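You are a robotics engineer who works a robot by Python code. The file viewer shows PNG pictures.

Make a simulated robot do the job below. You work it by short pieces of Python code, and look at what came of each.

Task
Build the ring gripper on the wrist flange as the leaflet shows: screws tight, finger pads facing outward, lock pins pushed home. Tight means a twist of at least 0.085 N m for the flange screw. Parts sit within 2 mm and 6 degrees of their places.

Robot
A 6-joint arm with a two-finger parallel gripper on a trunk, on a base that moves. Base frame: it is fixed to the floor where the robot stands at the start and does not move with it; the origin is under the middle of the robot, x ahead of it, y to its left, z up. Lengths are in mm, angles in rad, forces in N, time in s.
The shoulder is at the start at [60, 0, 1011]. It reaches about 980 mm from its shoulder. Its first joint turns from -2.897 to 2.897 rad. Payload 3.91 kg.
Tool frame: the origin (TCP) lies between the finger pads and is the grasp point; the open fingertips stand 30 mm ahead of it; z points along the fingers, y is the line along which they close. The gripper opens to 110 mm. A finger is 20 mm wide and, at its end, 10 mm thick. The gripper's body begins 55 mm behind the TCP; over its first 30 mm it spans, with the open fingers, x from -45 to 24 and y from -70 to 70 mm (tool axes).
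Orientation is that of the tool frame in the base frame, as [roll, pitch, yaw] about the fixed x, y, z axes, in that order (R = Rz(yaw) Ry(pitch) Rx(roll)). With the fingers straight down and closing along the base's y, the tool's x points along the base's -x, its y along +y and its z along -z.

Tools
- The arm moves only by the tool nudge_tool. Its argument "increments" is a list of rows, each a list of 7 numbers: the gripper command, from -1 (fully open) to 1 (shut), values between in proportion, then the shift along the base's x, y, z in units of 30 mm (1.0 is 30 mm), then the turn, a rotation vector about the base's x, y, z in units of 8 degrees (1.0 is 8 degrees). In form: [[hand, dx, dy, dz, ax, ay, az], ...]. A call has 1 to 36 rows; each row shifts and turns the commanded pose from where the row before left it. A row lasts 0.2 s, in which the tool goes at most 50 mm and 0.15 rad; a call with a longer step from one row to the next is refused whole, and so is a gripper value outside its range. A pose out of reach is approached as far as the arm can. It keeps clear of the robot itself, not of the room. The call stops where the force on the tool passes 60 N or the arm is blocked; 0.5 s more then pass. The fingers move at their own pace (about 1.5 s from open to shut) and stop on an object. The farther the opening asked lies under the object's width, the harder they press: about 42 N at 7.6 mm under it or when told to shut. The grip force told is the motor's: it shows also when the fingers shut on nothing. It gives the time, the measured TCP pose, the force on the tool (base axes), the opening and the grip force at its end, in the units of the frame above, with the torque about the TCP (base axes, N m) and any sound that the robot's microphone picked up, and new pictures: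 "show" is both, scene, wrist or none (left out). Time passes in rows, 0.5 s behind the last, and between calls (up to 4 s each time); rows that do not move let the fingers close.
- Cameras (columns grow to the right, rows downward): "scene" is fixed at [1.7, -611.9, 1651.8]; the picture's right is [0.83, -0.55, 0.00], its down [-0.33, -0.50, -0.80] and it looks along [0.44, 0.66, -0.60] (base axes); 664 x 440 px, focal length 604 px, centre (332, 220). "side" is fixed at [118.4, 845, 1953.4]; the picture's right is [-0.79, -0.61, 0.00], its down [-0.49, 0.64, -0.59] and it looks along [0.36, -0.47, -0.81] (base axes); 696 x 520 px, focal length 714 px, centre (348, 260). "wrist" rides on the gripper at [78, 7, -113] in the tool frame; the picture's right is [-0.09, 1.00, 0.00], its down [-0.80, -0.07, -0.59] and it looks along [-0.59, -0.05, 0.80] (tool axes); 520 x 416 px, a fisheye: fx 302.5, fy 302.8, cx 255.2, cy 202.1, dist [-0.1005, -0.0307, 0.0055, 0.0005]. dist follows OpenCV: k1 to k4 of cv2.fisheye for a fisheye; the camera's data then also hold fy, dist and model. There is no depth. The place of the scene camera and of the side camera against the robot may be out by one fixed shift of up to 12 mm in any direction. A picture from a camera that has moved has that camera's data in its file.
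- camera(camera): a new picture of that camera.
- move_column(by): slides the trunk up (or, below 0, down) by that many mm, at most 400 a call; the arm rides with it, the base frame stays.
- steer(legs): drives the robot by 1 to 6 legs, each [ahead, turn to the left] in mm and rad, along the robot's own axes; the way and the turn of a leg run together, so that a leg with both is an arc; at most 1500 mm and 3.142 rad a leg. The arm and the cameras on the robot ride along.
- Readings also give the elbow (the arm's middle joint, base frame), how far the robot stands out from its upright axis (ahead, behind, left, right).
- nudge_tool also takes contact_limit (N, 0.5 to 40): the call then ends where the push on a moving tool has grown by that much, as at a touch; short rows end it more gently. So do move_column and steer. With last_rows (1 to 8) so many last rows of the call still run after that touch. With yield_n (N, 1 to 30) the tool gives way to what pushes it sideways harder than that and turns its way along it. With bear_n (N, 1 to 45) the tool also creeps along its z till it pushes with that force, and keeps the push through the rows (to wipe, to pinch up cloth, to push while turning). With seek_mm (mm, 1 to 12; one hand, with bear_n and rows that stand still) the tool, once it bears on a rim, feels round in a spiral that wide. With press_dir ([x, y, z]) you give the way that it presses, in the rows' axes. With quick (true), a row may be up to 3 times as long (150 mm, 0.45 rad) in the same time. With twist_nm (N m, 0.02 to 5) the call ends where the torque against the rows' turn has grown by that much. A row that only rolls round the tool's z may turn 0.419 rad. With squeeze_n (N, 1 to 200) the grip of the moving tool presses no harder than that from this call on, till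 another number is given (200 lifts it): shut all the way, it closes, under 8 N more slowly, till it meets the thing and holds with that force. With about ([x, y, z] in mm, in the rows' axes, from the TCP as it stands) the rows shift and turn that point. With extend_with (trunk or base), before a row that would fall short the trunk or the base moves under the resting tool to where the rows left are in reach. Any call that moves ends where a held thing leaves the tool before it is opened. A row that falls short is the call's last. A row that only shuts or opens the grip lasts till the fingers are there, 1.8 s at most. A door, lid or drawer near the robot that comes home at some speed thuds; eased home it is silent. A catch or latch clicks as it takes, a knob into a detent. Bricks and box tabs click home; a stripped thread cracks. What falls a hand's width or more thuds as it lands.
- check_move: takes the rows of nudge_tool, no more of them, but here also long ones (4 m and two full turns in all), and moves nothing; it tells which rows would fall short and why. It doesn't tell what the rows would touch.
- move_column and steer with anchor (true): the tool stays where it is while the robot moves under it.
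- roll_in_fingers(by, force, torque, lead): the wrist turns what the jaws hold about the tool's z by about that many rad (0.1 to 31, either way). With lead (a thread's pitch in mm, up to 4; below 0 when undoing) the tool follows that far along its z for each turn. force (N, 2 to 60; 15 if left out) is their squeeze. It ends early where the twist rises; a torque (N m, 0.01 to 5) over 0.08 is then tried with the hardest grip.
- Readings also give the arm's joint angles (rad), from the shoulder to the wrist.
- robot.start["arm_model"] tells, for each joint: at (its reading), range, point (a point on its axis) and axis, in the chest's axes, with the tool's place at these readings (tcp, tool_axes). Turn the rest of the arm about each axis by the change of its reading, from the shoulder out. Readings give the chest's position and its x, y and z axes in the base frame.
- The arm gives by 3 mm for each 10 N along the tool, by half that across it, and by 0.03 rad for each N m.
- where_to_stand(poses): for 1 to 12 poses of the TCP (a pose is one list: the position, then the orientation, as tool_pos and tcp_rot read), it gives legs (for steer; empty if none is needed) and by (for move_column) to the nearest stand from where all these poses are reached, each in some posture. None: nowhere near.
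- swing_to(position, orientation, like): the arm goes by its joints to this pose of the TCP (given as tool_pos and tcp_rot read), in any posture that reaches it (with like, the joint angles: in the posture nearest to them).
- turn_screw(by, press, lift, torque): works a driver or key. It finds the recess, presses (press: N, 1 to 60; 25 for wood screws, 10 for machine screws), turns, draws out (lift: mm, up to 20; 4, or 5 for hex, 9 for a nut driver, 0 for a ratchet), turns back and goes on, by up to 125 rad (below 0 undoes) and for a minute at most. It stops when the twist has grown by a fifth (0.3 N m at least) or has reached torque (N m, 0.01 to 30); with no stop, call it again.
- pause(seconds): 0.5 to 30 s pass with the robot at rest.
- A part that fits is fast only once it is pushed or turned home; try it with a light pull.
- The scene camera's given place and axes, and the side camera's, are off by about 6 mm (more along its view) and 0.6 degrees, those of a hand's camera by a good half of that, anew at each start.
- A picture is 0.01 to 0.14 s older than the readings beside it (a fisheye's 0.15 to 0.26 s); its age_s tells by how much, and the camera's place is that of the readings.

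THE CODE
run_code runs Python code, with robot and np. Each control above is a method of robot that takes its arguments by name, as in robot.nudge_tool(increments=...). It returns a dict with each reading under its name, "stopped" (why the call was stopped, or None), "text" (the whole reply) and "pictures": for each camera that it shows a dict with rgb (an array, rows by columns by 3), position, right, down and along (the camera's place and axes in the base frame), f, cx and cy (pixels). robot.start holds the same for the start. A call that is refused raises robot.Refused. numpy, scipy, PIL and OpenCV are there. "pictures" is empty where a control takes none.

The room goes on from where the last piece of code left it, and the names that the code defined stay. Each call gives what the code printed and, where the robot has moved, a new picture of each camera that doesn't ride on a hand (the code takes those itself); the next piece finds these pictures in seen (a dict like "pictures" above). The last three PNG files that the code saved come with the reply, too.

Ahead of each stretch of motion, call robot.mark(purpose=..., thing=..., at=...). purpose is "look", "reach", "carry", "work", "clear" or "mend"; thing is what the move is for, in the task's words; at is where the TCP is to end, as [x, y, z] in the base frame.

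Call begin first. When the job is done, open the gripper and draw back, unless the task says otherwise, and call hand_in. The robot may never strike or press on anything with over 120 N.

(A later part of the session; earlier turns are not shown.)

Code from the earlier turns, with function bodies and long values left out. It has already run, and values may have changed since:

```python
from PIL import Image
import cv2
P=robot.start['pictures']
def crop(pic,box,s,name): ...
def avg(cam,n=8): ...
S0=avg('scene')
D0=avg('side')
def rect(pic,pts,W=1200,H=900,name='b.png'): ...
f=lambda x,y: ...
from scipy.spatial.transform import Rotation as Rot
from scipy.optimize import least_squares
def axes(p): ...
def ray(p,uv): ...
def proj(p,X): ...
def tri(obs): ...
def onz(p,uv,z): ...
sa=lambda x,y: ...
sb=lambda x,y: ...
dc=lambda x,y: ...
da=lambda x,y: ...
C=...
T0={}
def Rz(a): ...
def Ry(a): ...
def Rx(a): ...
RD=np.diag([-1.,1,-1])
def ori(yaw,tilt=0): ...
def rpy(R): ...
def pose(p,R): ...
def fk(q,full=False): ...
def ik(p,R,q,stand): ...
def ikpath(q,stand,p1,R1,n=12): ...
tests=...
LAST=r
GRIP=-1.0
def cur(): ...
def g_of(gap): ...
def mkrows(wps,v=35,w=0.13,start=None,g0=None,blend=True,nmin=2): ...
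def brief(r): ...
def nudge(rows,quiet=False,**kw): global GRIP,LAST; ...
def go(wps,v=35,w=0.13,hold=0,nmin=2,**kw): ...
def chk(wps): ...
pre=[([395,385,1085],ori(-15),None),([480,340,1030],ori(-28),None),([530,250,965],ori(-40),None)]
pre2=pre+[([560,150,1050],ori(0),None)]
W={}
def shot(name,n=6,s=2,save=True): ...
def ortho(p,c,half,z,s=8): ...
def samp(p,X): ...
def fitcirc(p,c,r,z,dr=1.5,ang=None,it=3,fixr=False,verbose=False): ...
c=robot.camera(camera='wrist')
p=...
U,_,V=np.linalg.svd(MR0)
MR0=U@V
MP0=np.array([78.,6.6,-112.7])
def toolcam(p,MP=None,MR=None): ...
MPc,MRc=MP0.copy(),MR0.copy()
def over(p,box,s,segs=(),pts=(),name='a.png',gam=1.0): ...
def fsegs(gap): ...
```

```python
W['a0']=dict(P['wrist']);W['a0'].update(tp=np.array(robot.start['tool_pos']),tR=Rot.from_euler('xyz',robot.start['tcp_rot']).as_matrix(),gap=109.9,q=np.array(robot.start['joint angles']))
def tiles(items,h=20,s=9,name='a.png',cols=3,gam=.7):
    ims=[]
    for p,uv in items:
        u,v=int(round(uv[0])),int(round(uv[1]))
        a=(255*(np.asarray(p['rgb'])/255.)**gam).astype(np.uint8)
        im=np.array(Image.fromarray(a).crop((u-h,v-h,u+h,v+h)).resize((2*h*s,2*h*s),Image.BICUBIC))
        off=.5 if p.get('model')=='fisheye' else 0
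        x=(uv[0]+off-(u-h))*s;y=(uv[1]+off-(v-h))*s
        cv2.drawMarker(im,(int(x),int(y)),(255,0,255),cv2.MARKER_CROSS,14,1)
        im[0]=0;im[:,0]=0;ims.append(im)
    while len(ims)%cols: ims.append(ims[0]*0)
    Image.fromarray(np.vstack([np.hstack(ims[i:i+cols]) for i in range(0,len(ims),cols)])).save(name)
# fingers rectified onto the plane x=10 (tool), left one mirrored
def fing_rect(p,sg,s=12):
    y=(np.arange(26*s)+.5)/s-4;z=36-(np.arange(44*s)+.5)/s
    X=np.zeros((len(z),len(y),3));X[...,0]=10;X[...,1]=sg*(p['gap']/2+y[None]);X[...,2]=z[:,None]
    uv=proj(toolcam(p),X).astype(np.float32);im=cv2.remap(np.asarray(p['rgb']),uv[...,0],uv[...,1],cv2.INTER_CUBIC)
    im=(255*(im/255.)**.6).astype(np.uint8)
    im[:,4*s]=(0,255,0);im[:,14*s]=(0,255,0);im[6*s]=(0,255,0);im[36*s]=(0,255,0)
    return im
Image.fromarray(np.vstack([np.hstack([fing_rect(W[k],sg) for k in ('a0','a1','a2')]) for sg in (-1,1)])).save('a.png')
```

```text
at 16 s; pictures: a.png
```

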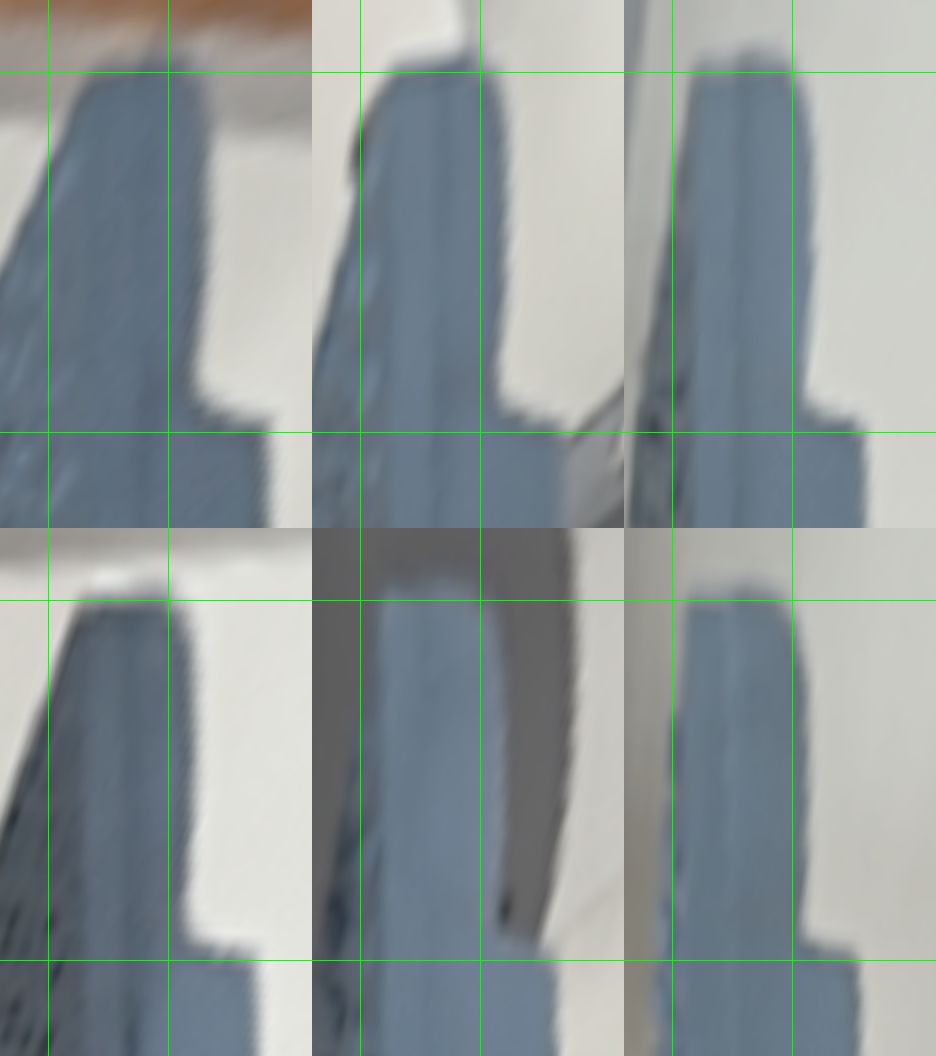

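```python
OBS=[]  # (view, name, uv, sigma)
FIX={'S':S0,'D':D0}
for k,(a,b) in C.items():
    if k in('L3',):continue
    sg=.6 if k[0] in 'Lk' or k in('f1','f2','f3','dowel','boss') else .25
    OBS+= [('S',k,a,sg),('D',k,b,sg)]
OBS+=[('S','pl3',sa(907,651),.25),('D','pl4',dc(752,282),.25),('D','r1',da(358,1024),.4),('D','r2',da(118,876),.4)]
w2=lambda x,y:np.array([x,y])/2-.5
def add(v,d,sg=.5):
    global OBS
    OBS=[o for o in OBS if not(o[0]==v and o[1] in d)]
    OBS+=[(v,k,np.array(uv,float),sg) for k,uv in d.items()]
add('a1',{'fB':w2(490,286),'fC':w2(544,442),'fD':w2(496,375.5),'boss':w2(576,366),'pl1':w2(571,124),'pl4':w2(732,293),'r1':w2(284,369),'r2':w2(416,468),'dowel':w2(254,420)})
add('a1',{'b1':w2(984,219),'bD':w2(998,177),'b3':w2(1018,161),'b2':w2(1027,256),'s1':w2(899,13)},1.)
add('a2',{'pl2':w2(539,14),'pl3':w2(853,53),'r1':w2(492,216),'r2':w2(763,220),'dowel':(170+478/6-.5,120+188/6-.5),'sc1':(170+500/6-.5,120+473/6-.5),'sc2':(170+521/6-.5,120+674/6-.5),'f1':(340+567/7-.5,90+720/7-.5)})
# finger edge constraints: pixel of (plane-rectified) outer edges
FO=[]
for k,vals in (('a0',(13.5,18.3,12.1,17.4)),('a1',(12.2,16.8,11.9,16.3)),('a2',(11.75,16.2,11.25,15.7))):
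    tc=toolcam(W[k],MP0,MR0);g=W[k]['gap']/2
    for sg,i,z,j in((-1,0,20,0),(-1,1,-3,1),(1,2,20,0),(1,3,-3,1)): FO.append((proj(tc,[10,sg*(g+vals[i]),z]),sg,g,j))
FT=[proj(toolcam(W[k],MP0,MR0),[10,sg*(W[k]['gap']/2+6),30+dz]) for k,sg,dz in(('a0',-1,.9),('a1',-1,1),('a2',-1,1.2),('a0',1,.8),('a1',1,1.2),('a2',1,1.0))]
PT={k:v.copy() for k,v in T0.items()};PT.update(pl3=np.array([650,168,811.]),pl4=np.array([646,296,811.]),r1=np.array([510,100,803.]),r2=np.array([615,100,803.]))
rv2=lambda v:cv2.Rodrigues(np.array(v,float))[0]
def setpose(p,pos,A):
    q=dict(p);q['position']=pos;q['right'],q['down'],q['along']=A.T;return q
def camtool(p):
    U,_,V=np.linalg.svd(axes(p));R=U@V@MR0.T;return p['position']-R@MP0,R
VP={};CAM={};EXTRA=[]
def BA(verbose=True):
    global MPc,MRc
    views=sorted({o[0] for o in OBS});names=sorted({o[1] for o in OBS})
    for n in names:
        if n not in PT:
            ob=[(CAM.get(o[0]) or wcam(W[o[0]]),o[2]) for o in OBS if o[1]==n];PT[n]=tri(ob)[0] if len(ob)>1 else onz(*ob[0],850)
    G={v:([names.index(o[1]) for o in OBS if o[0]==v],np.array([o[2] for o in OBS if o[0]==v]),np.array([o[3] for o in OBS if o[0]==v])) for v in views}
    base={v:camtool(W[v]) for v in views if v not in FIX}
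    X0=np.array([PT[n] for n in names])
    def unpack(x):
        MP=MP0+MR0@x[:3];MR=MR0@rv2(x[3:6]/1000);cams={};tp={}
        for i,v in enumerate(views):
            d=x[8+6*i:14+6*i]
            if v in FIX: cams[v]=setpose(FIX[v],FIX[v]['position']+d[:3],rv2(d[3:]/1000)@axes(FIX[v]))
            else:
                t=base[v][0]+d[:3];R=rv2(d[3:]/1000)@base[v][1];tp[v]=(t,R);cams[v]=setpose(W[v],t+R@MP,R@MR)
        return MP,MR,cams,tp,x[8+6*len(views):].reshape(-1,3)
    def res(x):
        MP,MR,cams,tp,X=unpack(x);out=[x[:3]/[2,2,4],x[3:6]/4,(X-X0).ravel()/50]
        for i,v in enumerate(views):
            d=x[8+6*i:14+6*i];idx,uv,sg=G[v]
            out.append(((proj(cams[v],X[idx])-uv)/sg[:,None]).ravel())
            if v in FIX: out.append(d/[10,10,10,8,8,8])
            else: out+=[d/[SP,SP,SP,SR,SR,SR],(tp[v][0]-W[v]['tp'])/.8]
        tc=toolcam(W['a1'],MP,MR);e=[]
        for uv,sg,g,j in FO:
            o,d=ray(tc,uv);Y=o+d*(10-o[0])/d[0];e.append((sg*Y[1]-g-x[6+j])/.25)
        for uv in FT:
            o,d=ray(tc,uv);Y=o+d*(10-o[0])/d[0];e.append((Y[2]-30)/2)
        for f in EXTRA: e+=list(f(dict(zip(names,X)),tc))
        return np.concatenate(out+[e])
    x0=np.r_[np.zeros(6),11,15,np.zeros(6*len(views)),X0.ravel()]
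    s=least_squares(res,x0,loss='soft_l1',f_scale=2,max_nfev=25)
    MPc,MRc,cams,tp,X=unpack(s.x);CAM.update(cams);VP.update(tp);PT.update(dict(zip(names,X)))
    print('cost',round(s.cost,1),'mount',s.x[:8],MPc)
    for i,v in enumerate(views):
        idx,uv,sg=G[v];e=proj(cams[v],X[idx])-uv
        if verbose: print(v,s.x[8+6*i:14+6*i],'rms %.2f'%np.sqrt((e**2).mean()),[(names[j],e[n].round(1).tolist()) for n,j in enumerate(idx) if np.abs(e[n]).max()>2*sg[n]])
def wcam(p):
    t,R=camtool(p);return setpose(p,t+R@MPc,R@MRc)
SP,SR=.6,1.5
BA()
for k in PT: print(k,PT[k],end='; ')
tiles([(W[o[0]],o[2]) for o in OBS if o[0] in W],h=12,s=8,cols=6)
```

```text
cost 19.4 mount [-0.44 -0.06  4.94  2.61  4.74 -0.75 10.4  14.83] [  75.16    5.91 -108.7 ]
D [-0.94 -4.25 -1.98  3.76  3.8  -0.11] rms 0.16 []
S [ 0.27  8.04 -2.86  1.54  3.32 -3.48] rms 0.09 []
a1 [-0.27  0.32 -0.3   0.41 -0.02  0.59] rms 0.38 []
a2 [ 0.34  0.09  0.82 -0.09 -0.16 -0.58] rms 0.13 []
pl1 [524.34 294.79 812.45]; pl2 [527.84 167.65 812.47]; fA [606.84 273.36 865.54]; fB [539.47 231.61 865.72]; fC [609.39 194.16 865.17]; fD [569.72 204.05 865.24]; boss [585.34 233.06 872.76]; b1 [722.89 489.65 812.46]; b2 [786.65 537.64 811.45]; b3 [713.59 568.16 811.86]; bD [707.96 527.76 812.93]; bC [741.   531.9  821.71]; s1 [548.7  458.56 876.91]; s2 [539.39 502.12 877.62]; s3 [505.46 472.1  877.29]; h1 [516.46 434.4  811.75]; h2 [500.37 512.13 811.82]; dowel [510.23  71.27 828.52]; sc1 [510.9   41.11 839.4 ]; sc2 [511.85  11.24 839.21]; sc3 [512.43 -18.67 839.27]; p1 [513.94 -48.23 844.7 ]; p2 [515.02 -78.09 844.47]; p3 [ 516.07 -107.61  843.89]; f1 [615.61  62.99 871.22]; f2 [616.01  14.88 871.48]; f3 [617.52 -33.24 872.29]; k1 [655.13 -97.84 938.95]; k2 [ 657.82 -169.92  939.42]; kh [ 656.16 -134.1   857.9 ]; L1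 [ 854.12  258.86 1062.99]; L2 [ 850.57 -159.78 1062.24]; L3 [ 707.85 -162.56  800.71]; L4 [703.15 258.62 805.08]; pl3 [645.7  171.58 811.73]; pl4 [641.81 298.5  812.21]; r1 [508.75  93.28 803.26]; r2 [608.81  92.84 804.9 ];
at 16 s; pictures: a.png
```

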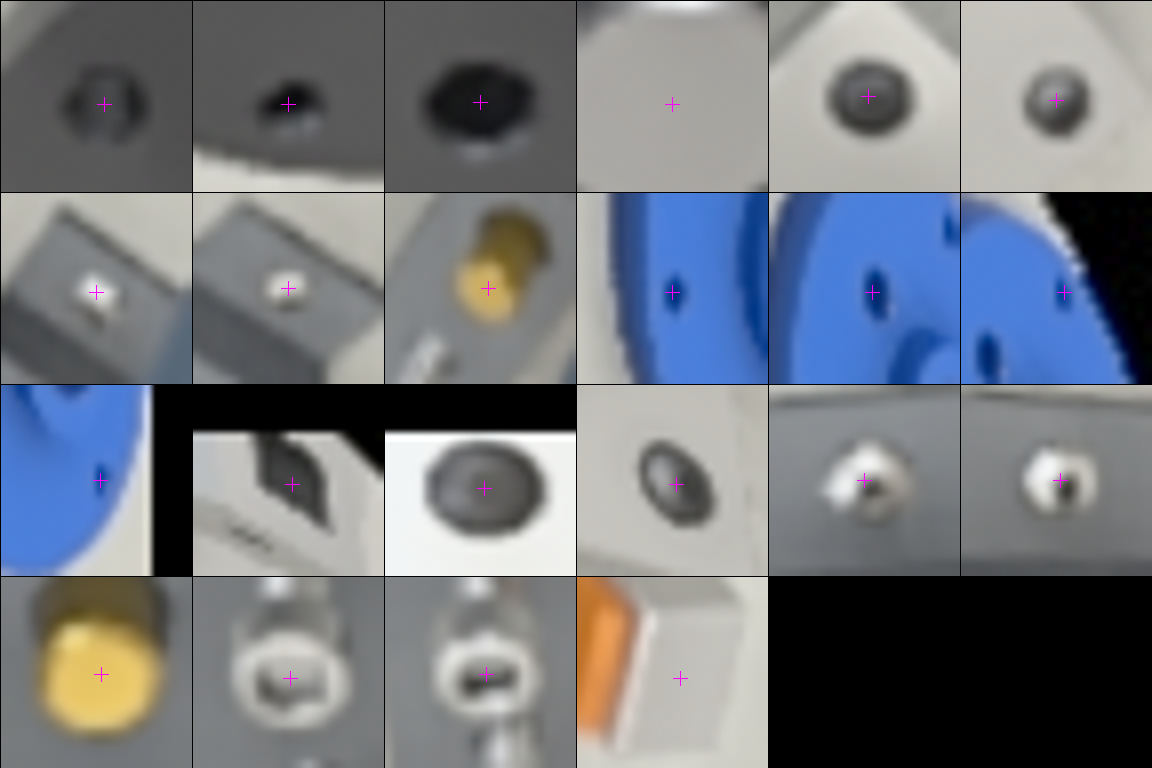

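```python
LOG=[]
CH=np.array([95.5,82.5,1010.6]);HH=Rz(np.degrees(1.0092))
def sense():
    global EST
    p=robot.camera(camera='wrist')['pictures']['wrist'];tc,Rc=camtool(p)
    tp=np.array(LAST['tool_pos'],float);Rt=Rot.from_euler('xyz',LAST['tcp_rot']).as_matrix()
    P_,R_=fk(np.array(LAST['joint angles']));P_=HH@P_+np.r_[CH[:2],LAST['chest position'][2]];R_=HH@R_
    LOG.append((tp,tc,P_,Rt,Rc,R_))
    EST=(.35*tp+.45*tc+.2*P_,Rot.from_matrix([Rt,Rc,R_]).mean([.25,.4,.35]).as_matrix())
def cur(): return EST[0].copy(),EST[1].copy()
def yt(R):
    return np.degrees(Rot.from_matrix(R@RD.T).as_euler('ZYX'))
def nudge(rows,quiet=False,**kw):
    global LAST,GRIP
    r=robot.nudge_tool(increments=rows,**kw);LAST=r;GRIP=rows[-1][0];sense()
    if not quiet: brief(r);print('   EST',EST[0],yt(EST[1]))
    return r
def shot(name,n=6,s=2,save=True):
    p=avg('wrist',n);p['tp']=(LOG[-1][0]*.6+LOG[-1][2]*.4);p['tR']=cur()[1];p['gap']=LAST['finger_gap'];p['q']=np.array(LAST['joint angles']);p['est']=cur();W[name]=p
    if save: crop(p,(0,0,520,270),s,'w.png')
    return p
def ecam(p):
    t,R=p['est'];return setpose(p,t+R@MPc,R@MRc)
sense()
go([([510.2,71.2,866],ori(-88),g_of(20))],v=20)
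p=shot('a3');print(LOG[-1][:3])
def circ(c,r,z=None,n=36):
    a=np.linspace(0,2*np.pi,n+1);return np.stack([c[0]+r*np.cos(a),c[1]+r*np.sin(a),np.full(n+1,c[2] if z is None else z)],1)
d=PT['dowel']
over(ecam(p),(190,100,320,250),7,[circ(d,4.3),circ(d,5,816),circ(PT['sc1'],5),circ(PT['sc1'],3,816)],[PT['r1']],gam=.7);
```

```text
time_s: 16.8 | tool_pos: [512.1, 72.0, 867.4] | tcp_rot: [-3.14, 0.001, 1.605] | contact_force: [0.4, -0.6, 0.2] | wrist_torque: [0.05, 0.0, 0.01] | finger_gap: 19.8 | grasp_force: 0.0 | joint angles: [1.171, 0.347, 0.0, 2.271, -0.002, 0.525, 1.375] | joints allow a turn about the tool's z of: [1.571, -4.363] | chest position: [95.2, 82.2, 1010.6] | stopped: None
   EST [511.49  71.28 867.21] [-88.01  -0.02  -0.13]
(array([512.1,  72. , 867.4]), array([511.1 ,  71.12, 866.91]), array([511.31,  70.35, 867.53]))
at 17 s; pictures: scene, side, w.png, a.png
```

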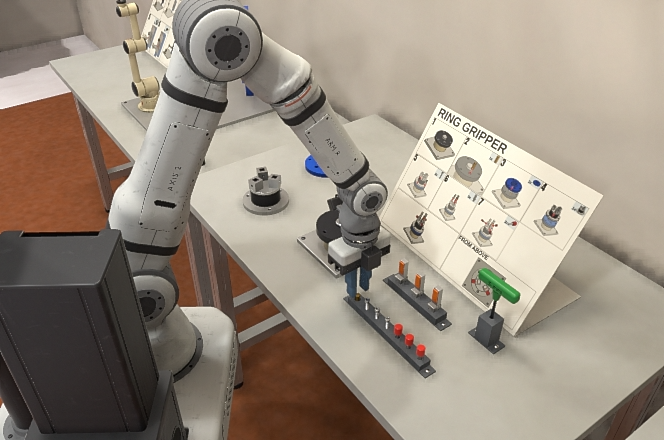

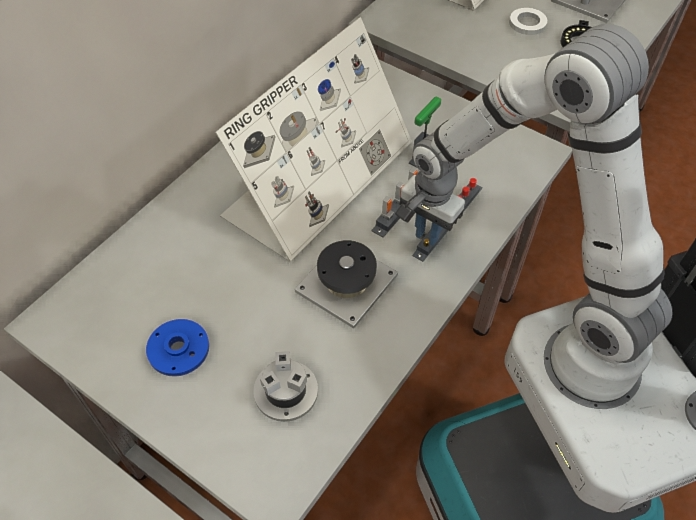

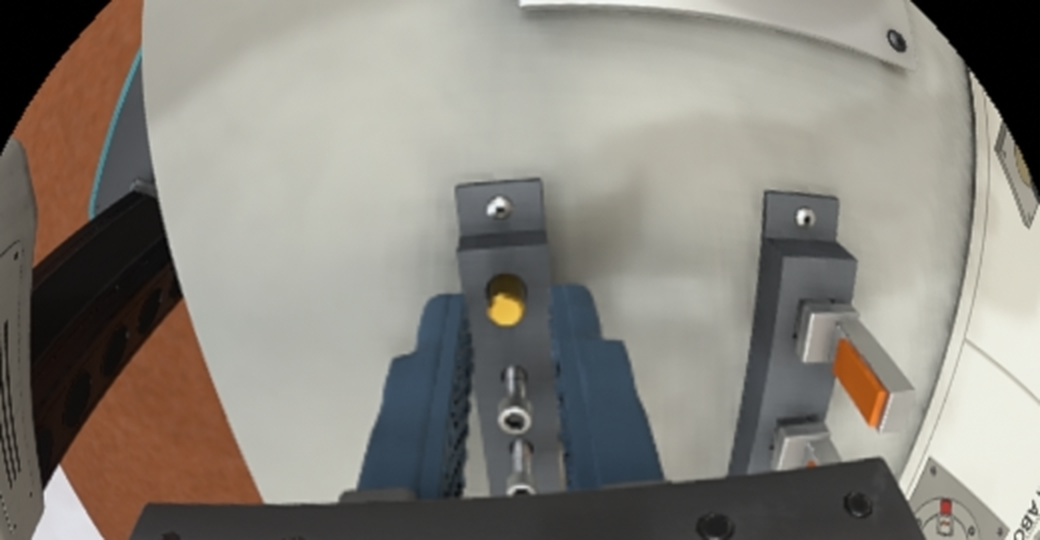

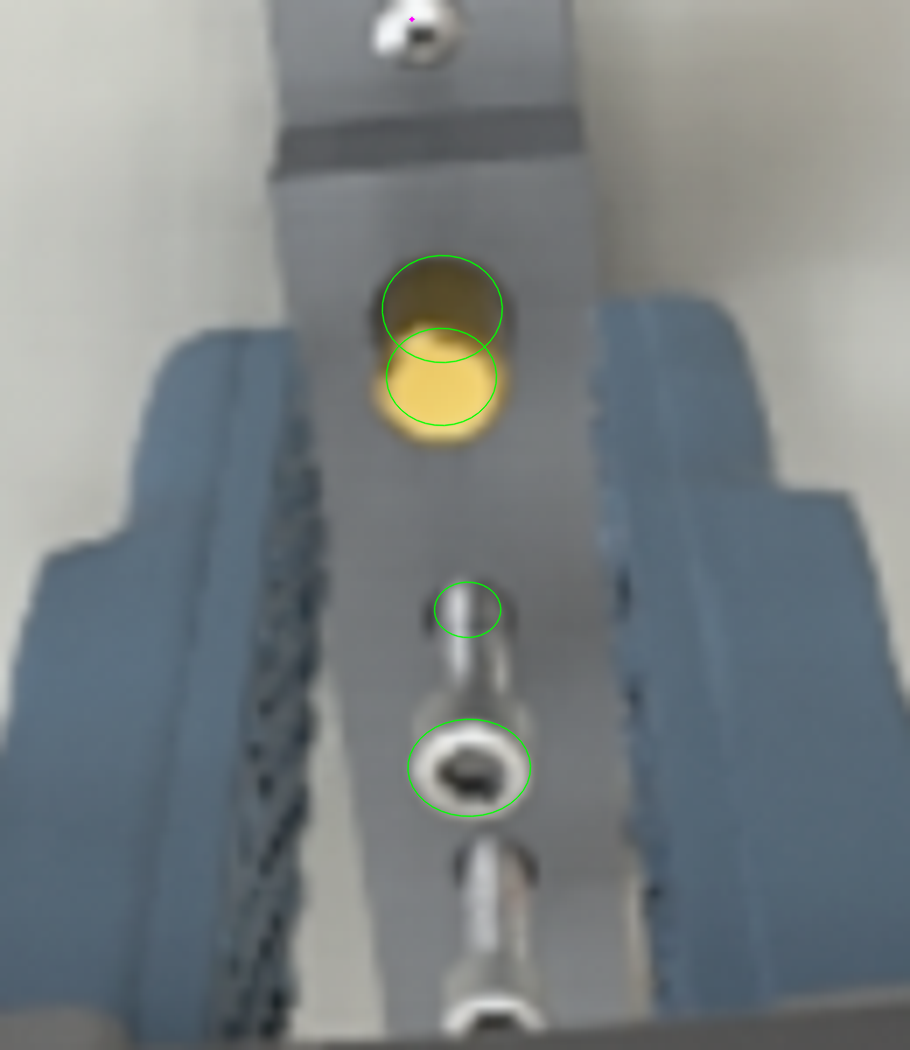

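```python
add('a3',{'pl3':w2(897,41),'r1':w2(499.5,208),'r2':w2(806,217),'dowel':(190+441/7-.5,100+387/7-.5),'sc1':(190+470/7-.5,100+772/7-.5)})
go([([510.2,71.0,851],ori(-88),None)],v=12)
def close(n=None,**kw):
    if n is not None: kw['squeeze_n']=n
    return nudge([[1,0,0,0,0,0,0]]*3,**kw)
close(25)
p=shot('a4')
over(ecam(p),(190,100,320,250),7,[circ(d,4.3),circ(d,5,816),circ(PT['sc1'],5)],[PT['r1']],gam=.7);
```

```text
time_s: 17.6 | tool_pos: [511.1, 69.5, 850.8] | tcp_rot: [3.137, 0.005, 1.607] | contact_force: [-0.7, 0.0, -0.2] | wrist_torque: [0.0, 0.02, 0.01] | finger_gap: 19.8 | grasp_force: 0.0 | joint angles: [1.171, 0.384, 0.0, 2.283, -0.01, 0.468, 1.382] | joints allow a turn about the tool's z of: [1.571, -4.363] | chest position: [95.4, 82.2, 1010.6] | stopped: None
   EST [511.37  69.76 850.57] [-87.97  -0.33   0.29]
time_s: 19.0 | tool_pos: [511.0, 69.4, 850.7] | tcp_rot: [3.137, 0.005, 1.607] | contact_force: [0.1, 0.8, -0.2] | mean force: [-0.42, -0.22, 0.56] | wrist_torque: [0.02, -0.03, 0.01] | finger_gap: 8.7 | grasp_force: 24.6 | joint angles: [1.173, 0.384, 0.0, 2.283, -0.01, 0.468, 1.382] | joints allow a turn about the tool's z of: [1.571, -4.363] | chest position: [95.3, 82.2, 1010.6] | stopped: None
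   EST [511.29  69.54 850.54] [-88.01  -0.33   0.3 ]
at 19 s; pictures: scene, side, w.png, a.png
```

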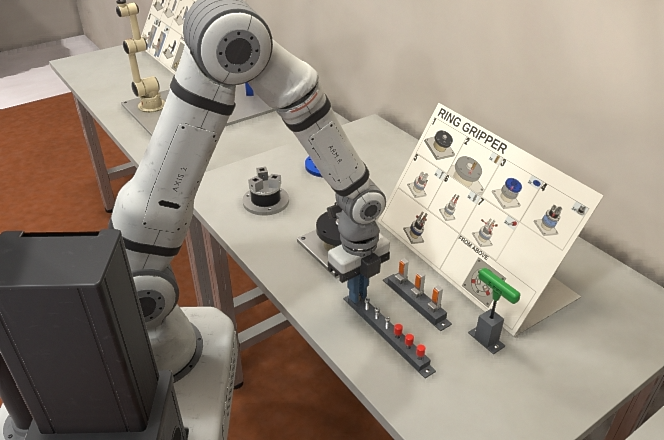

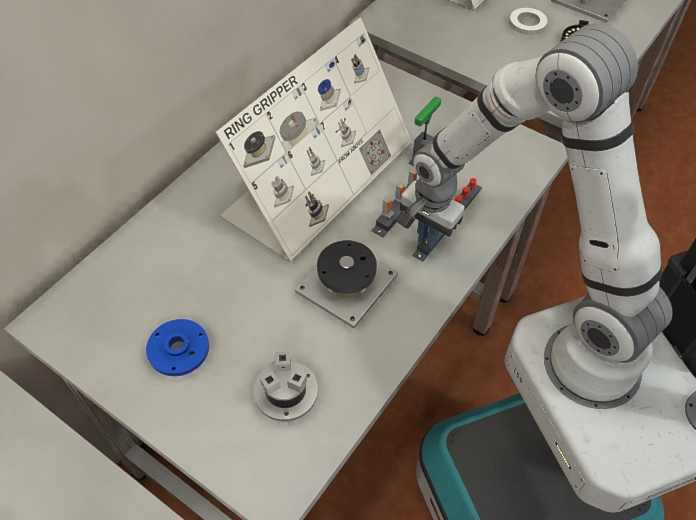

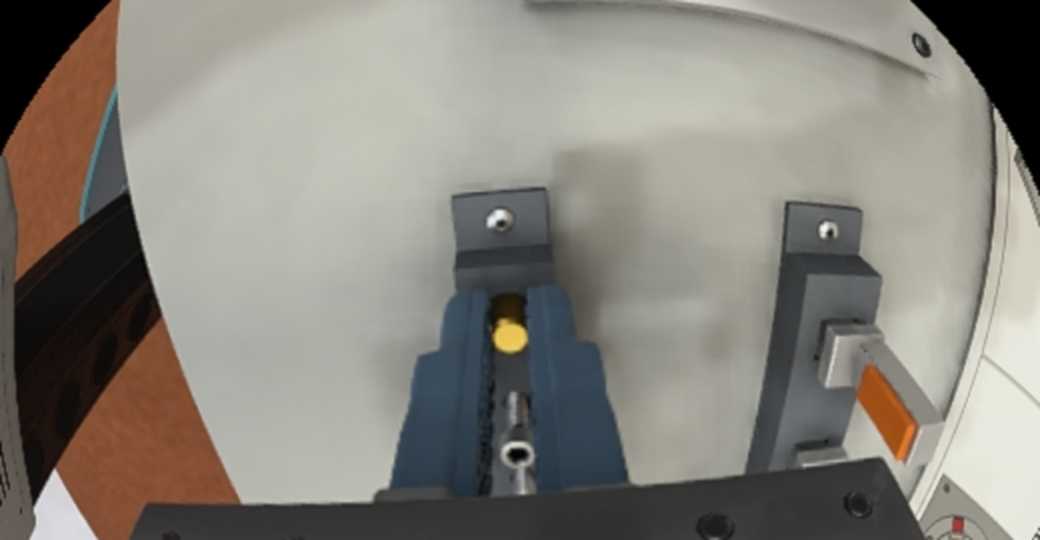

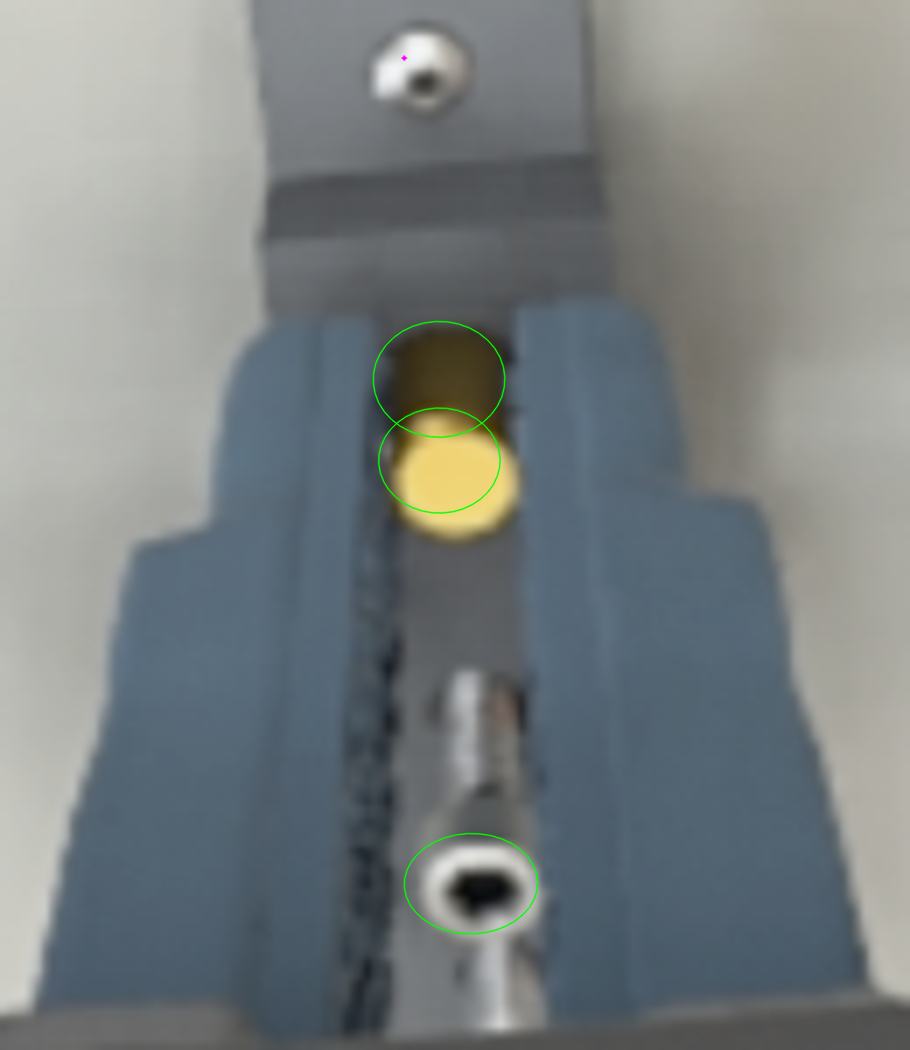

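```python
add('a4',{'pl3':w2(922,45),'r1':(190+421/7-.5,100+70/7-.5),'r2':w2(828,230),'sc1':(190+481/7-.5,100+888/7-.5)})
robot.mark(purpose='carry',thing='dowel pin',at=[569.7,204,897])
t,R=cur()
go([(t+[0,0,22],R,None),([518,88,910],ori(-88),None),([548,160,935],None,None),([569.7,203.7,928],None,None)],v=28)
p=shot('b1')
fD=PT['fD']
over(ecam(p),(170,20,420,250),4,[circ(fD,5.2),circ(PT['fB'],3),circ(PT['fC'],3),circ(PT['fA'],3),circ(PT['boss'],12),circ(PT['boss'],55,865.4)],[PT['pl%d'%i] for i in (1,2,3,4)],gam=.6);
```

```text
time_s: 21.2 | tool_pos: [570.0, 206.1, 928.7] | tcp_rot: [3.141, 0.003, 1.605] | contact_force: [0.8, 0.2, -0.1] | wrist_torque: [-0.01, -0.03, 0.02] | finger_gap: 8.6 | grasp_force: 24.1 | joint angles: [0.848, 0.333, 0.0, 2.053, -0.005, 0.756, 1.702] | joints allow a turn about the tool's z of: [1.222, -4.712] | chest position: [95.4, 82.3, 1010.6] | stopped: None
   EST [569.4  205.4  928.54] [-88.07  -0.17  -0.04]
at 21 s; pictures: scene, side, w.png, a.png
```

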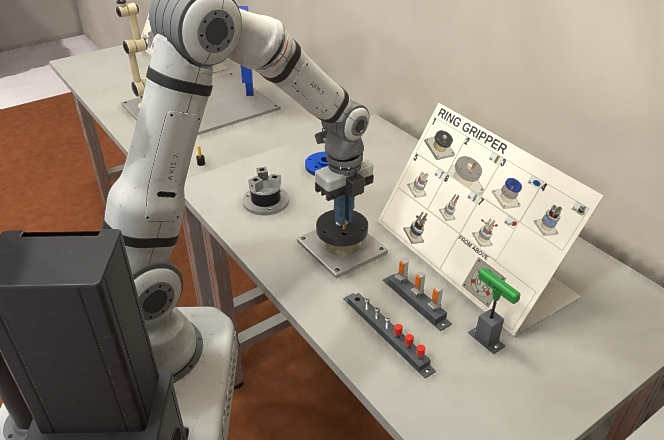

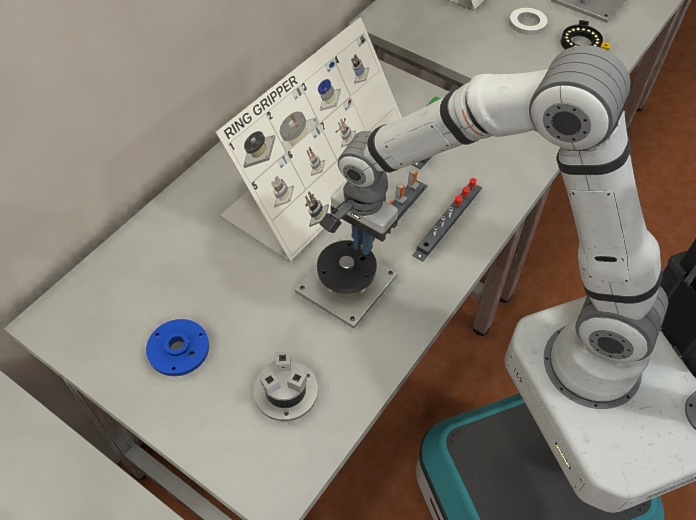

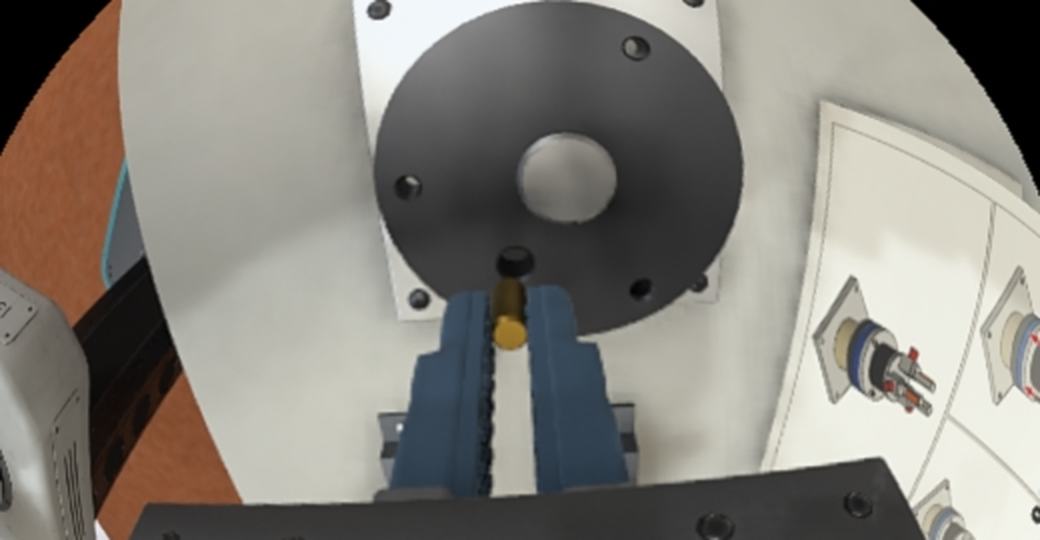

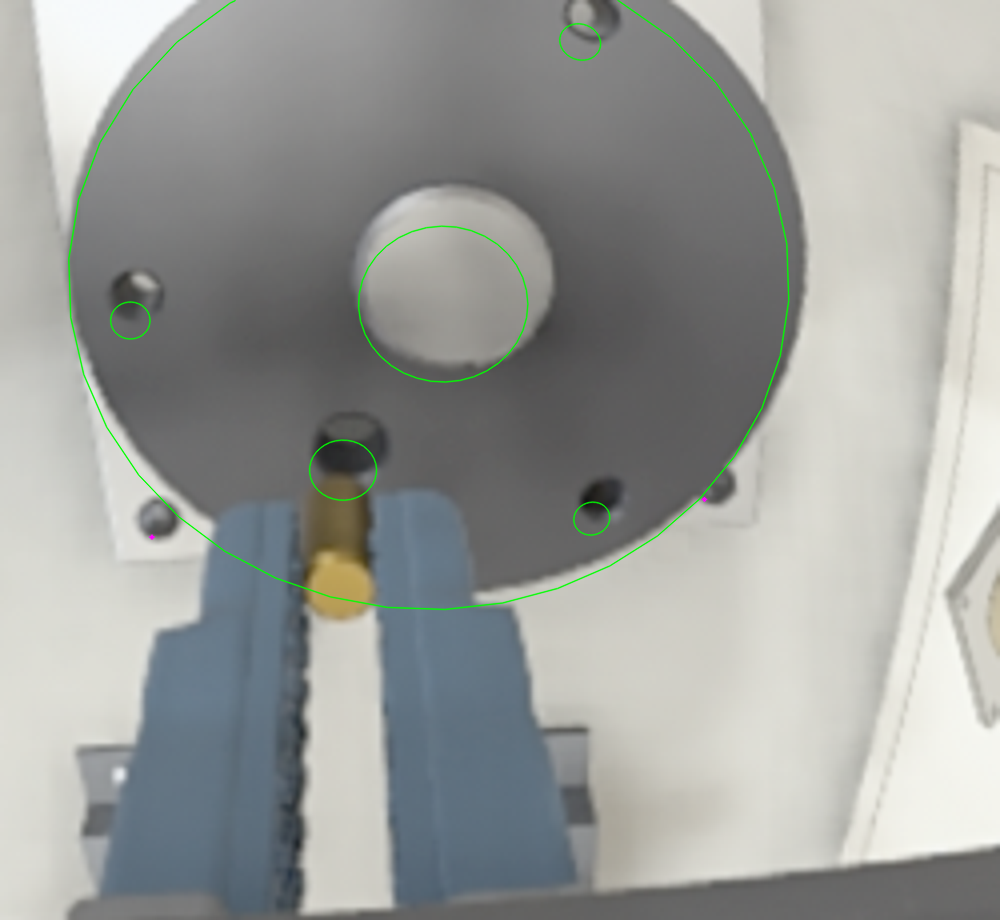

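```python
p0=W['b1'];print(p0['position'])
sense();print(EST[0],yt(EST[1]),LOG[-1][:3])
p=shot('b1');print(p['position'],p['age_s'],np.abs(p['rgb'].astype(int)-p0['rgb']).mean())
over(ecam(p),(170,0,420,230),4,[circ(fD,5.2),circ(PT['fB'],3),circ(PT['fC'],3),circ(PT['fA'],3),circ(PT['boss'],12),circ(PT['boss'],55,865.4)],[PT['pl%d'%i] for i in (1,2,3,4)],gam=.6);
```

```text
[ 573.2  283.8 1041.1]
[569.4  205.4  928.54] [-88.07  -0.17  -0.04] (array([570. , 206.1, 928.7]), array([568.96, 205.32, 928.62]), array([569.37, 204.36, 928.06]))
[ 573.2  283.8 1041.1] 0.213 5.665574149408284
at 21 s; pictures: w.png, a.png
```

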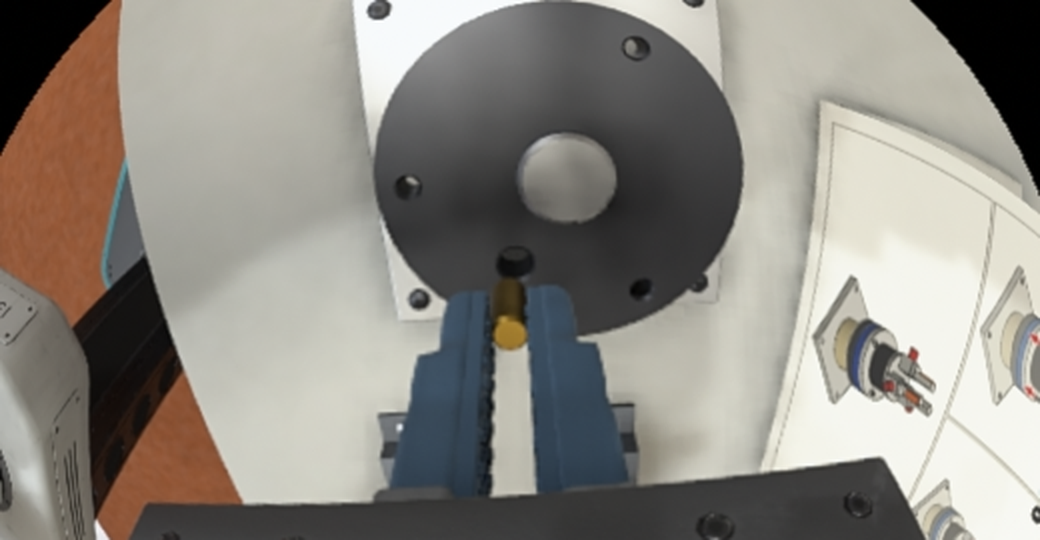

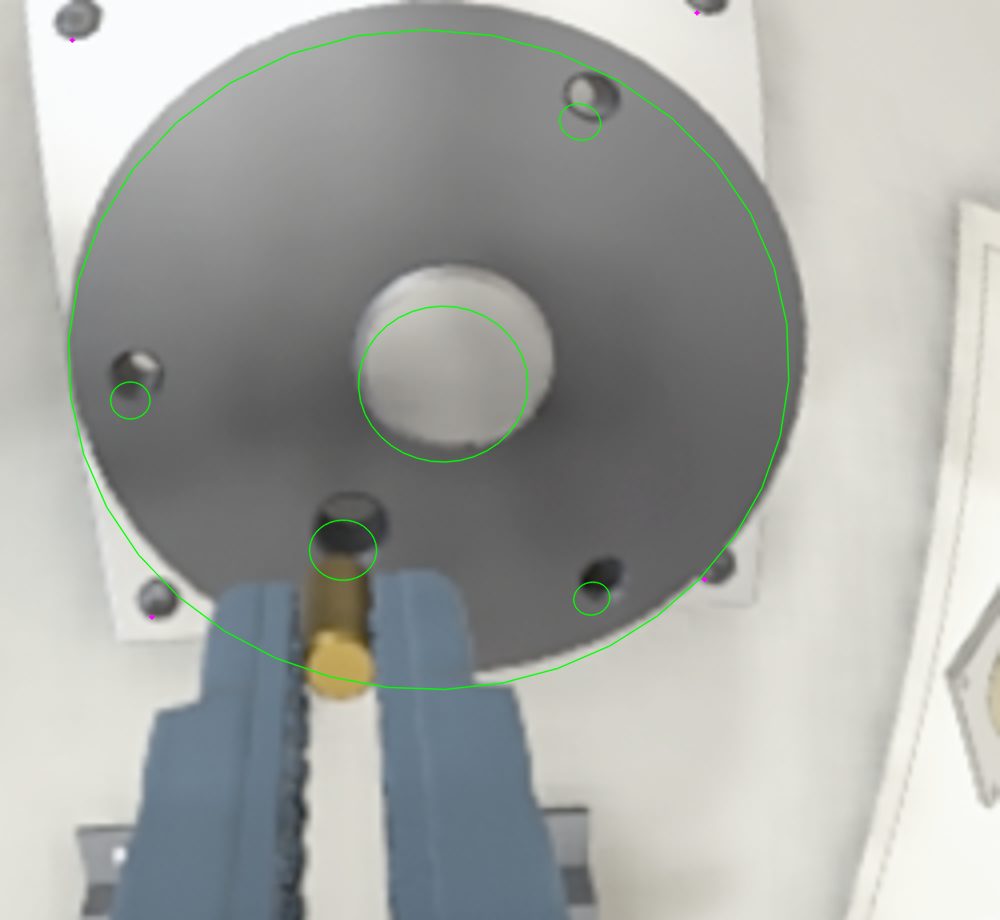

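```python
def pause(s=.5):
    global LAST
    LAST=robot.pause(seconds=s);sense();brief(LAST);print('   EST',EST[0],yt(EST[1]));return LAST
pause();print(LOG[-1][:3])
p=shot('b1')
over(ecam(p),(170,0,420,230),4,[circ(fD,5.2),circ(PT['fB'],3),circ(PT['fC'],3),circ(PT['fA'],3),circ(PT['boss'],12),circ(PT['boss'],55,865.4)],[PT['pl%d'%i] for i in (1,2,3,4)],gam=.6);
```

```text
time_s: 21.7 | tool_pos: [569.7, 205.7, 928.8] | tcp_rot: [3.141, 0.003, 1.607] | contact_force: [-0.4, -0.3, 0.0] | mean force: [0.41, 0.05, 0.38] | wrist_torque: [0.01, 0.01, 0.01] | finger_gap: 8.6 | grasp_force: 25.1 | joint angles: [0.85, 0.333, 0.0, 2.054, -0.003, 0.756, 1.7] | chest position: [95.4, 82.3, 1010.6] | stopped: None
   EST [569.12 204.94 928.58] [-88.06  -0.13  -0.06]
(array([569.7, 205.7, 928.8]), array([568.72, 204.91, 928.76]), array([569.02, 203.69, 927.77]))
at 22 s; pictures: scene, side, w.png, a.png
```

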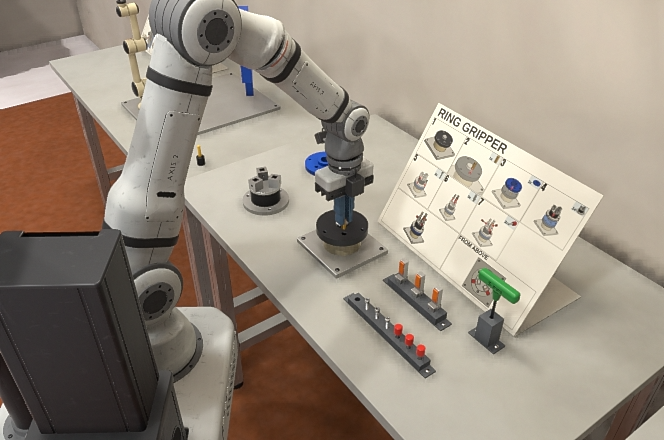

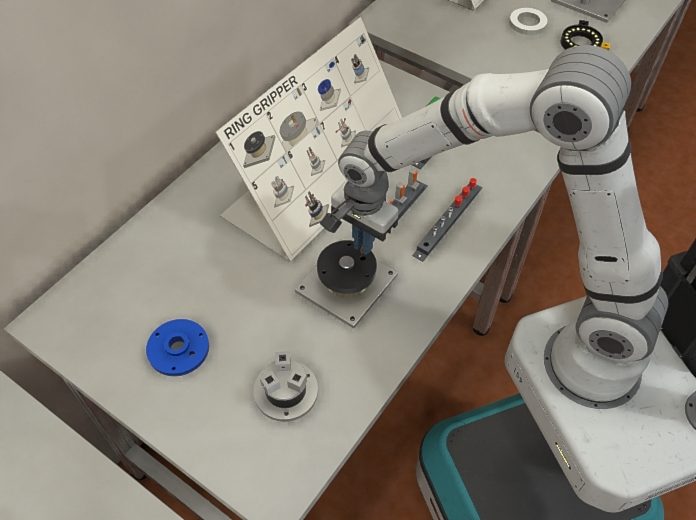

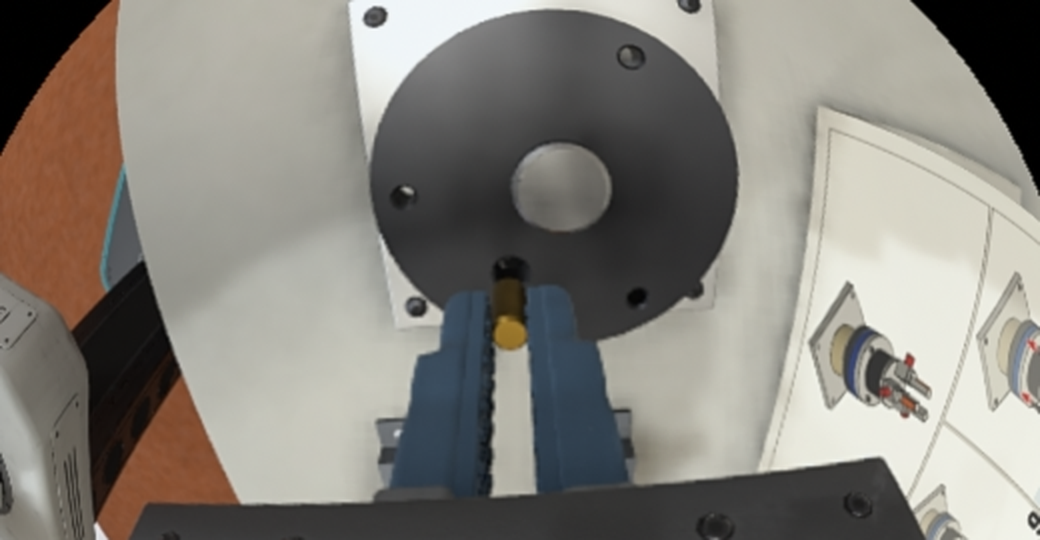

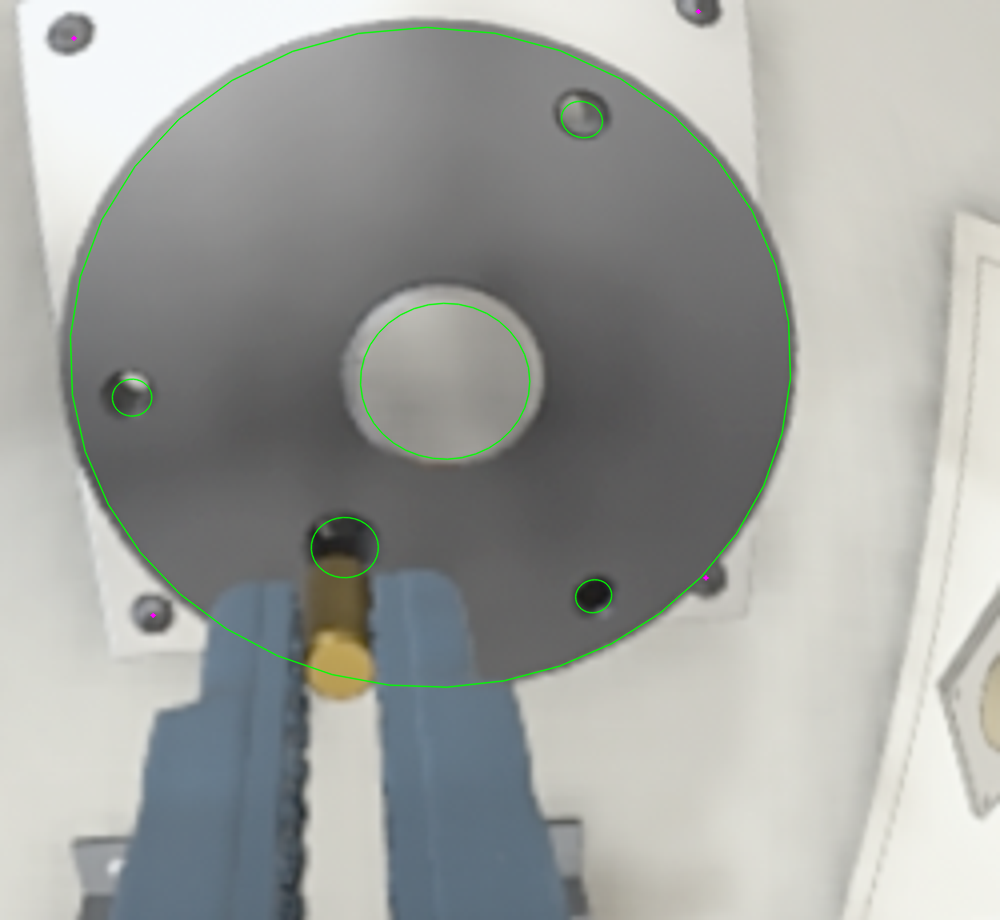

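```python
LAG={'a1','a2','a3'}
import inspect
def BA(verbose=True):
    global MPc,MRc
    from scipy.sparse import lil_matrix
    views=sorted({o[0] for o in OBS});names=sorted({o[1] for o in OBS})
    for n in names:
        if n not in PT:
            ob=[(CAM.get(o[0]) or ecam(W[o[0]]),o[2]) for o in OBS if o[1]==n];PT[n]=tri(ob)[0] if len(ob)>1 else onz(*ob[0],850)
    G={v:([names.index(o[1]) for o in OBS if o[0]==v],np.array([o[2] for o in OBS if o[0]==v]),np.array([o[3] for o in OBS if o[0]==v])) for v in views}
    base={v:W[v].get('est') or camtool(W[v]) for v in views if v not in FIX}
    X0=np.array([PT[n] for n in names])
    def unpack(x):
        MP=MP0+MR0@x[:3];MR=MR0@rv2(x[3:6]/1000);cams={};tp={}
        for i,v in enumerate(views):
            d=x[8+6*i:14+6*i]
            if v in FIX: cams[v]=setpose(FIX[v],FIX[v]['position']+d[:3],rv2(d[3:]/1000)@axes(FIX[v]))
            else:
                t=base[v][0]+d[:3];R=rv2(d[3:]/1000)@base[v][1];tp[v]=(t,R);cams[v]=setpose(W[v],t+R@MP,R@MR)
        return MP,MR,cams,tp,x[8+6*len(views):].reshape(-1,3)
    def res(x):
        MP,MR,cams,tp,X=unpack(x);out=[x[:3]/[2,2,4],x[3:6]/4,(X-X0).ravel()/50]
        for i,v in enumerate(views):
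            d=x[8+6*i:14+6*i];idx,uv,sg=G[v]
            out.append(((proj(cams[v],X[idx])-uv)/sg[:,None]).ravel())
            if v in FIX: out.append(d/[10,10,10,8,8,8])
            elif v in LAG: out.append(d/[3,3,3,5,5,15])
            else: out.append(d/[SP,SP,SP,SR,SR,SR])
        tc=toolcam(W['a1'],MP,MR);e=[]
        for d0,sg,g,j in FOd:
            d=MR@d0;Y=MP+d*(10-MP[0])/d[0];e.append((sg*Y[1]-g-x[6+j])/.25)
        for d0 in FTd:
            d=MR@d0;Y=MP+d*(10-MP[0])/d[0];e.append((Y[2]-30)/2)
        for f in EXTRA: e+=list(f(dict(zip(names,X)),tc))
        return np.concatenate(out+[e])
    x0=np.r_[np.zeros(6),11,15,np.zeros(6*len(views)),X0.ravel()]
    s=least_squares(res,x0,loss='soft_l1',f_scale=2,max_nfev=20)
    MPc,MRc,cams,tp,X=unpack(s.x);CAM.update(cams);VP.update(tp);PT.update(dict(zip(names,X)))
    print('cost',round(s.cost,1),'mount',s.x[:8],MPc)
    for i,v in enumerate(views):
        idx,uv,sg=G[v];e=proj(cams[v],X[idx])-uv
        if verbose: print(v,s.x[8+6*i:14+6*i],'rms %.2f'%np.sqrt((e**2).mean()),[(names[j],e[n].round(1).tolist()) for n,j in enumerate(idx) if np.abs(e[n]).max()>2*sg[n]])
idc=setpose(W['a1'],np.zeros(3),np.eye(3))
FOd=[(ray(idc,uv)[1],sg,g,j) for uv,sg,g,j in FO];FTd=[ray(idc,uv)[1] for uv in FT]
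SP,SR=.45,1.3
def auto(v,items,sg=.3,cam=None):
    cam=cam or CAM.get(v) or ecam(W[v]);d={}
    for it in items:
        k,r=it[:2];kw=it[2] if len(it)>2 else {}
        X,rr,e=fitcirc(cam,PT[k],r,PT[k][2],**kw);print(' ',v,k,(X-PT[k])[:2],'r %.2f e %.2f'%(rr,e));d[k]=proj(cam,X)
    add(v,d,sg)
PT['fO']=np.array([585.3,233.2,865.])
auto('b1',[('fA',3.8),('fB',3.8),('fC',3.6),('fO',56,dict(ang=np.arange(-80,215,5)))])
b4=lambda x,y:(170+x/4-.5,y/4-.5)
add('b1',{'pl1':b4(70,34),'pl2':b4(152,614),'pl3':b4(708,580),'pl4':b4(698,6),'fD':b4(341,546)})
auto('a1',[('fO',56,dict(ang=np.arange(-150,-5,5)))],.6)
def flcon(X,tc):
    c=(X['fA']+X['fB']+X['fC'])/3;o=[]
    o+=list((X['fO']-c)/[.1,.1,.5])
    a=X['fA']-c
    o+=list((X['fB']-c-Rz(120)@a)/.1)+list((X['fC']-c-Rz(240)@a)/.1)
    d=X['fD']-c;o+=[d[2]/.1,np.cross(a,d)[2]/46/.1]
    o+=[(X['pl1'][2]-X['pl%d'%i][2])/.2 for i in(2,3,4)]+[(X['r1'][2]-X['r2'][2])/.3]
    o+=[(X['sc1'][2]-X['sc%d'%i][2])/.2 for i in(2,3)]+[(X['p1'][2]-X['p%d'%i][2])/.2 for i in(2,3)]+[(X['f1'][2]-X['f%d'%i][2])/.2 for i in(2,3)]
    o+=[(X['b1'][2]-X[k][2])/.2 for k in('b2','b3','bD')]+[(X['s1'][2]-X['s%d'%i][2])/.2 for i in(2,3)]
    return o
EXTRA=[flcon]
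BA()
for k in ['fO','fA','fB','fC','fD','dowel','sc1','pl1']: print(k,PT[k])
print(VP['b1'][0],yt(VP['b1'][1]))
t,R=VP['a4'];dt=R.T@(PT['dowel']-t);print('dowel in tool',dt)
tc=toolcam(W['b1']);print(fitcirc(tc,dt,4.6,dt[2]))
c=fitcirc(tc,dt,4.6,dt[2])[0]
over(tc,(225,115,285,185),14,[circ(c,4.3),circ(c,5,c[2]+1),circ(c,5,c[2]+21)],gam=.5);
crop(avg('scene'),(320,195,375,250),14,'b.png')
```

```text
b1 fA [0.62 0.67] r 3.84 e 0.15
  b1 fB [-1.08  0.37] r 3.77 e 0.12
  b1 fC [-0.01  0.38] r 3.08 e 0.16
  b1 fO [-0.19  0.13] r 56.31 e 0.07
  a1 fO [ 0.73 -0.72] r 55.68 e 0.08
cost 30.1 mount [-0.72 -0.68  4.91 -1.47  6.5  -0.95 10.39 14.9 ] [  75.7     5.68 -108.35]
D [-7.28 -1.11  0.72  2.31  1.19  2.66] rms 0.17 []
S [-1.92  3.74 -0.1   0.59  0.31 -0.43] rms 0.11 []
a1 [-1.15  0.94  0.59  0.98 -0.9   3.42] rms 0.33 []
a2 [ 0.68 -0.2   1.62  1.42 -1.97 -2.19] rms 0.17 []
a3 [ 0.38  0.01  0.1  -0.22  0.98 -1.48] rms 0.18 []
a4 [-0.31  0.07  0.16  0.04  0.1   0.01] rms 0.17 []
b1 [ 0.34 -0.1  -0.21 -0.46 -0.39  0.25] rms 0.29 [('fA', [-0.7, -0.3]), ('fB', [0.6, -0.3])]
fO [585.37 233.38 865.97]
fA [607.2  273.96 865.85]
fB [539.26 231.94 865.88]
fC [609.62 194.25 865.8 ]
fD [569.72 204.36 865.83]
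dowel [510.6   70.48 828.63]
sc1 [511.32  40.51 839.48]
pl1 [524.11 295.19 812.48]
[569.46 204.84 928.36] [-88.05  -0.16  -0.03]
dowel in tool [ 1.01 -0.46 22.06]
(array([ 0.55, -0.02, 22.06]), np.float64(4.251052769649382), np.float64(0.16904373492225))
at 22 s; pictures: a.png, b.png
```

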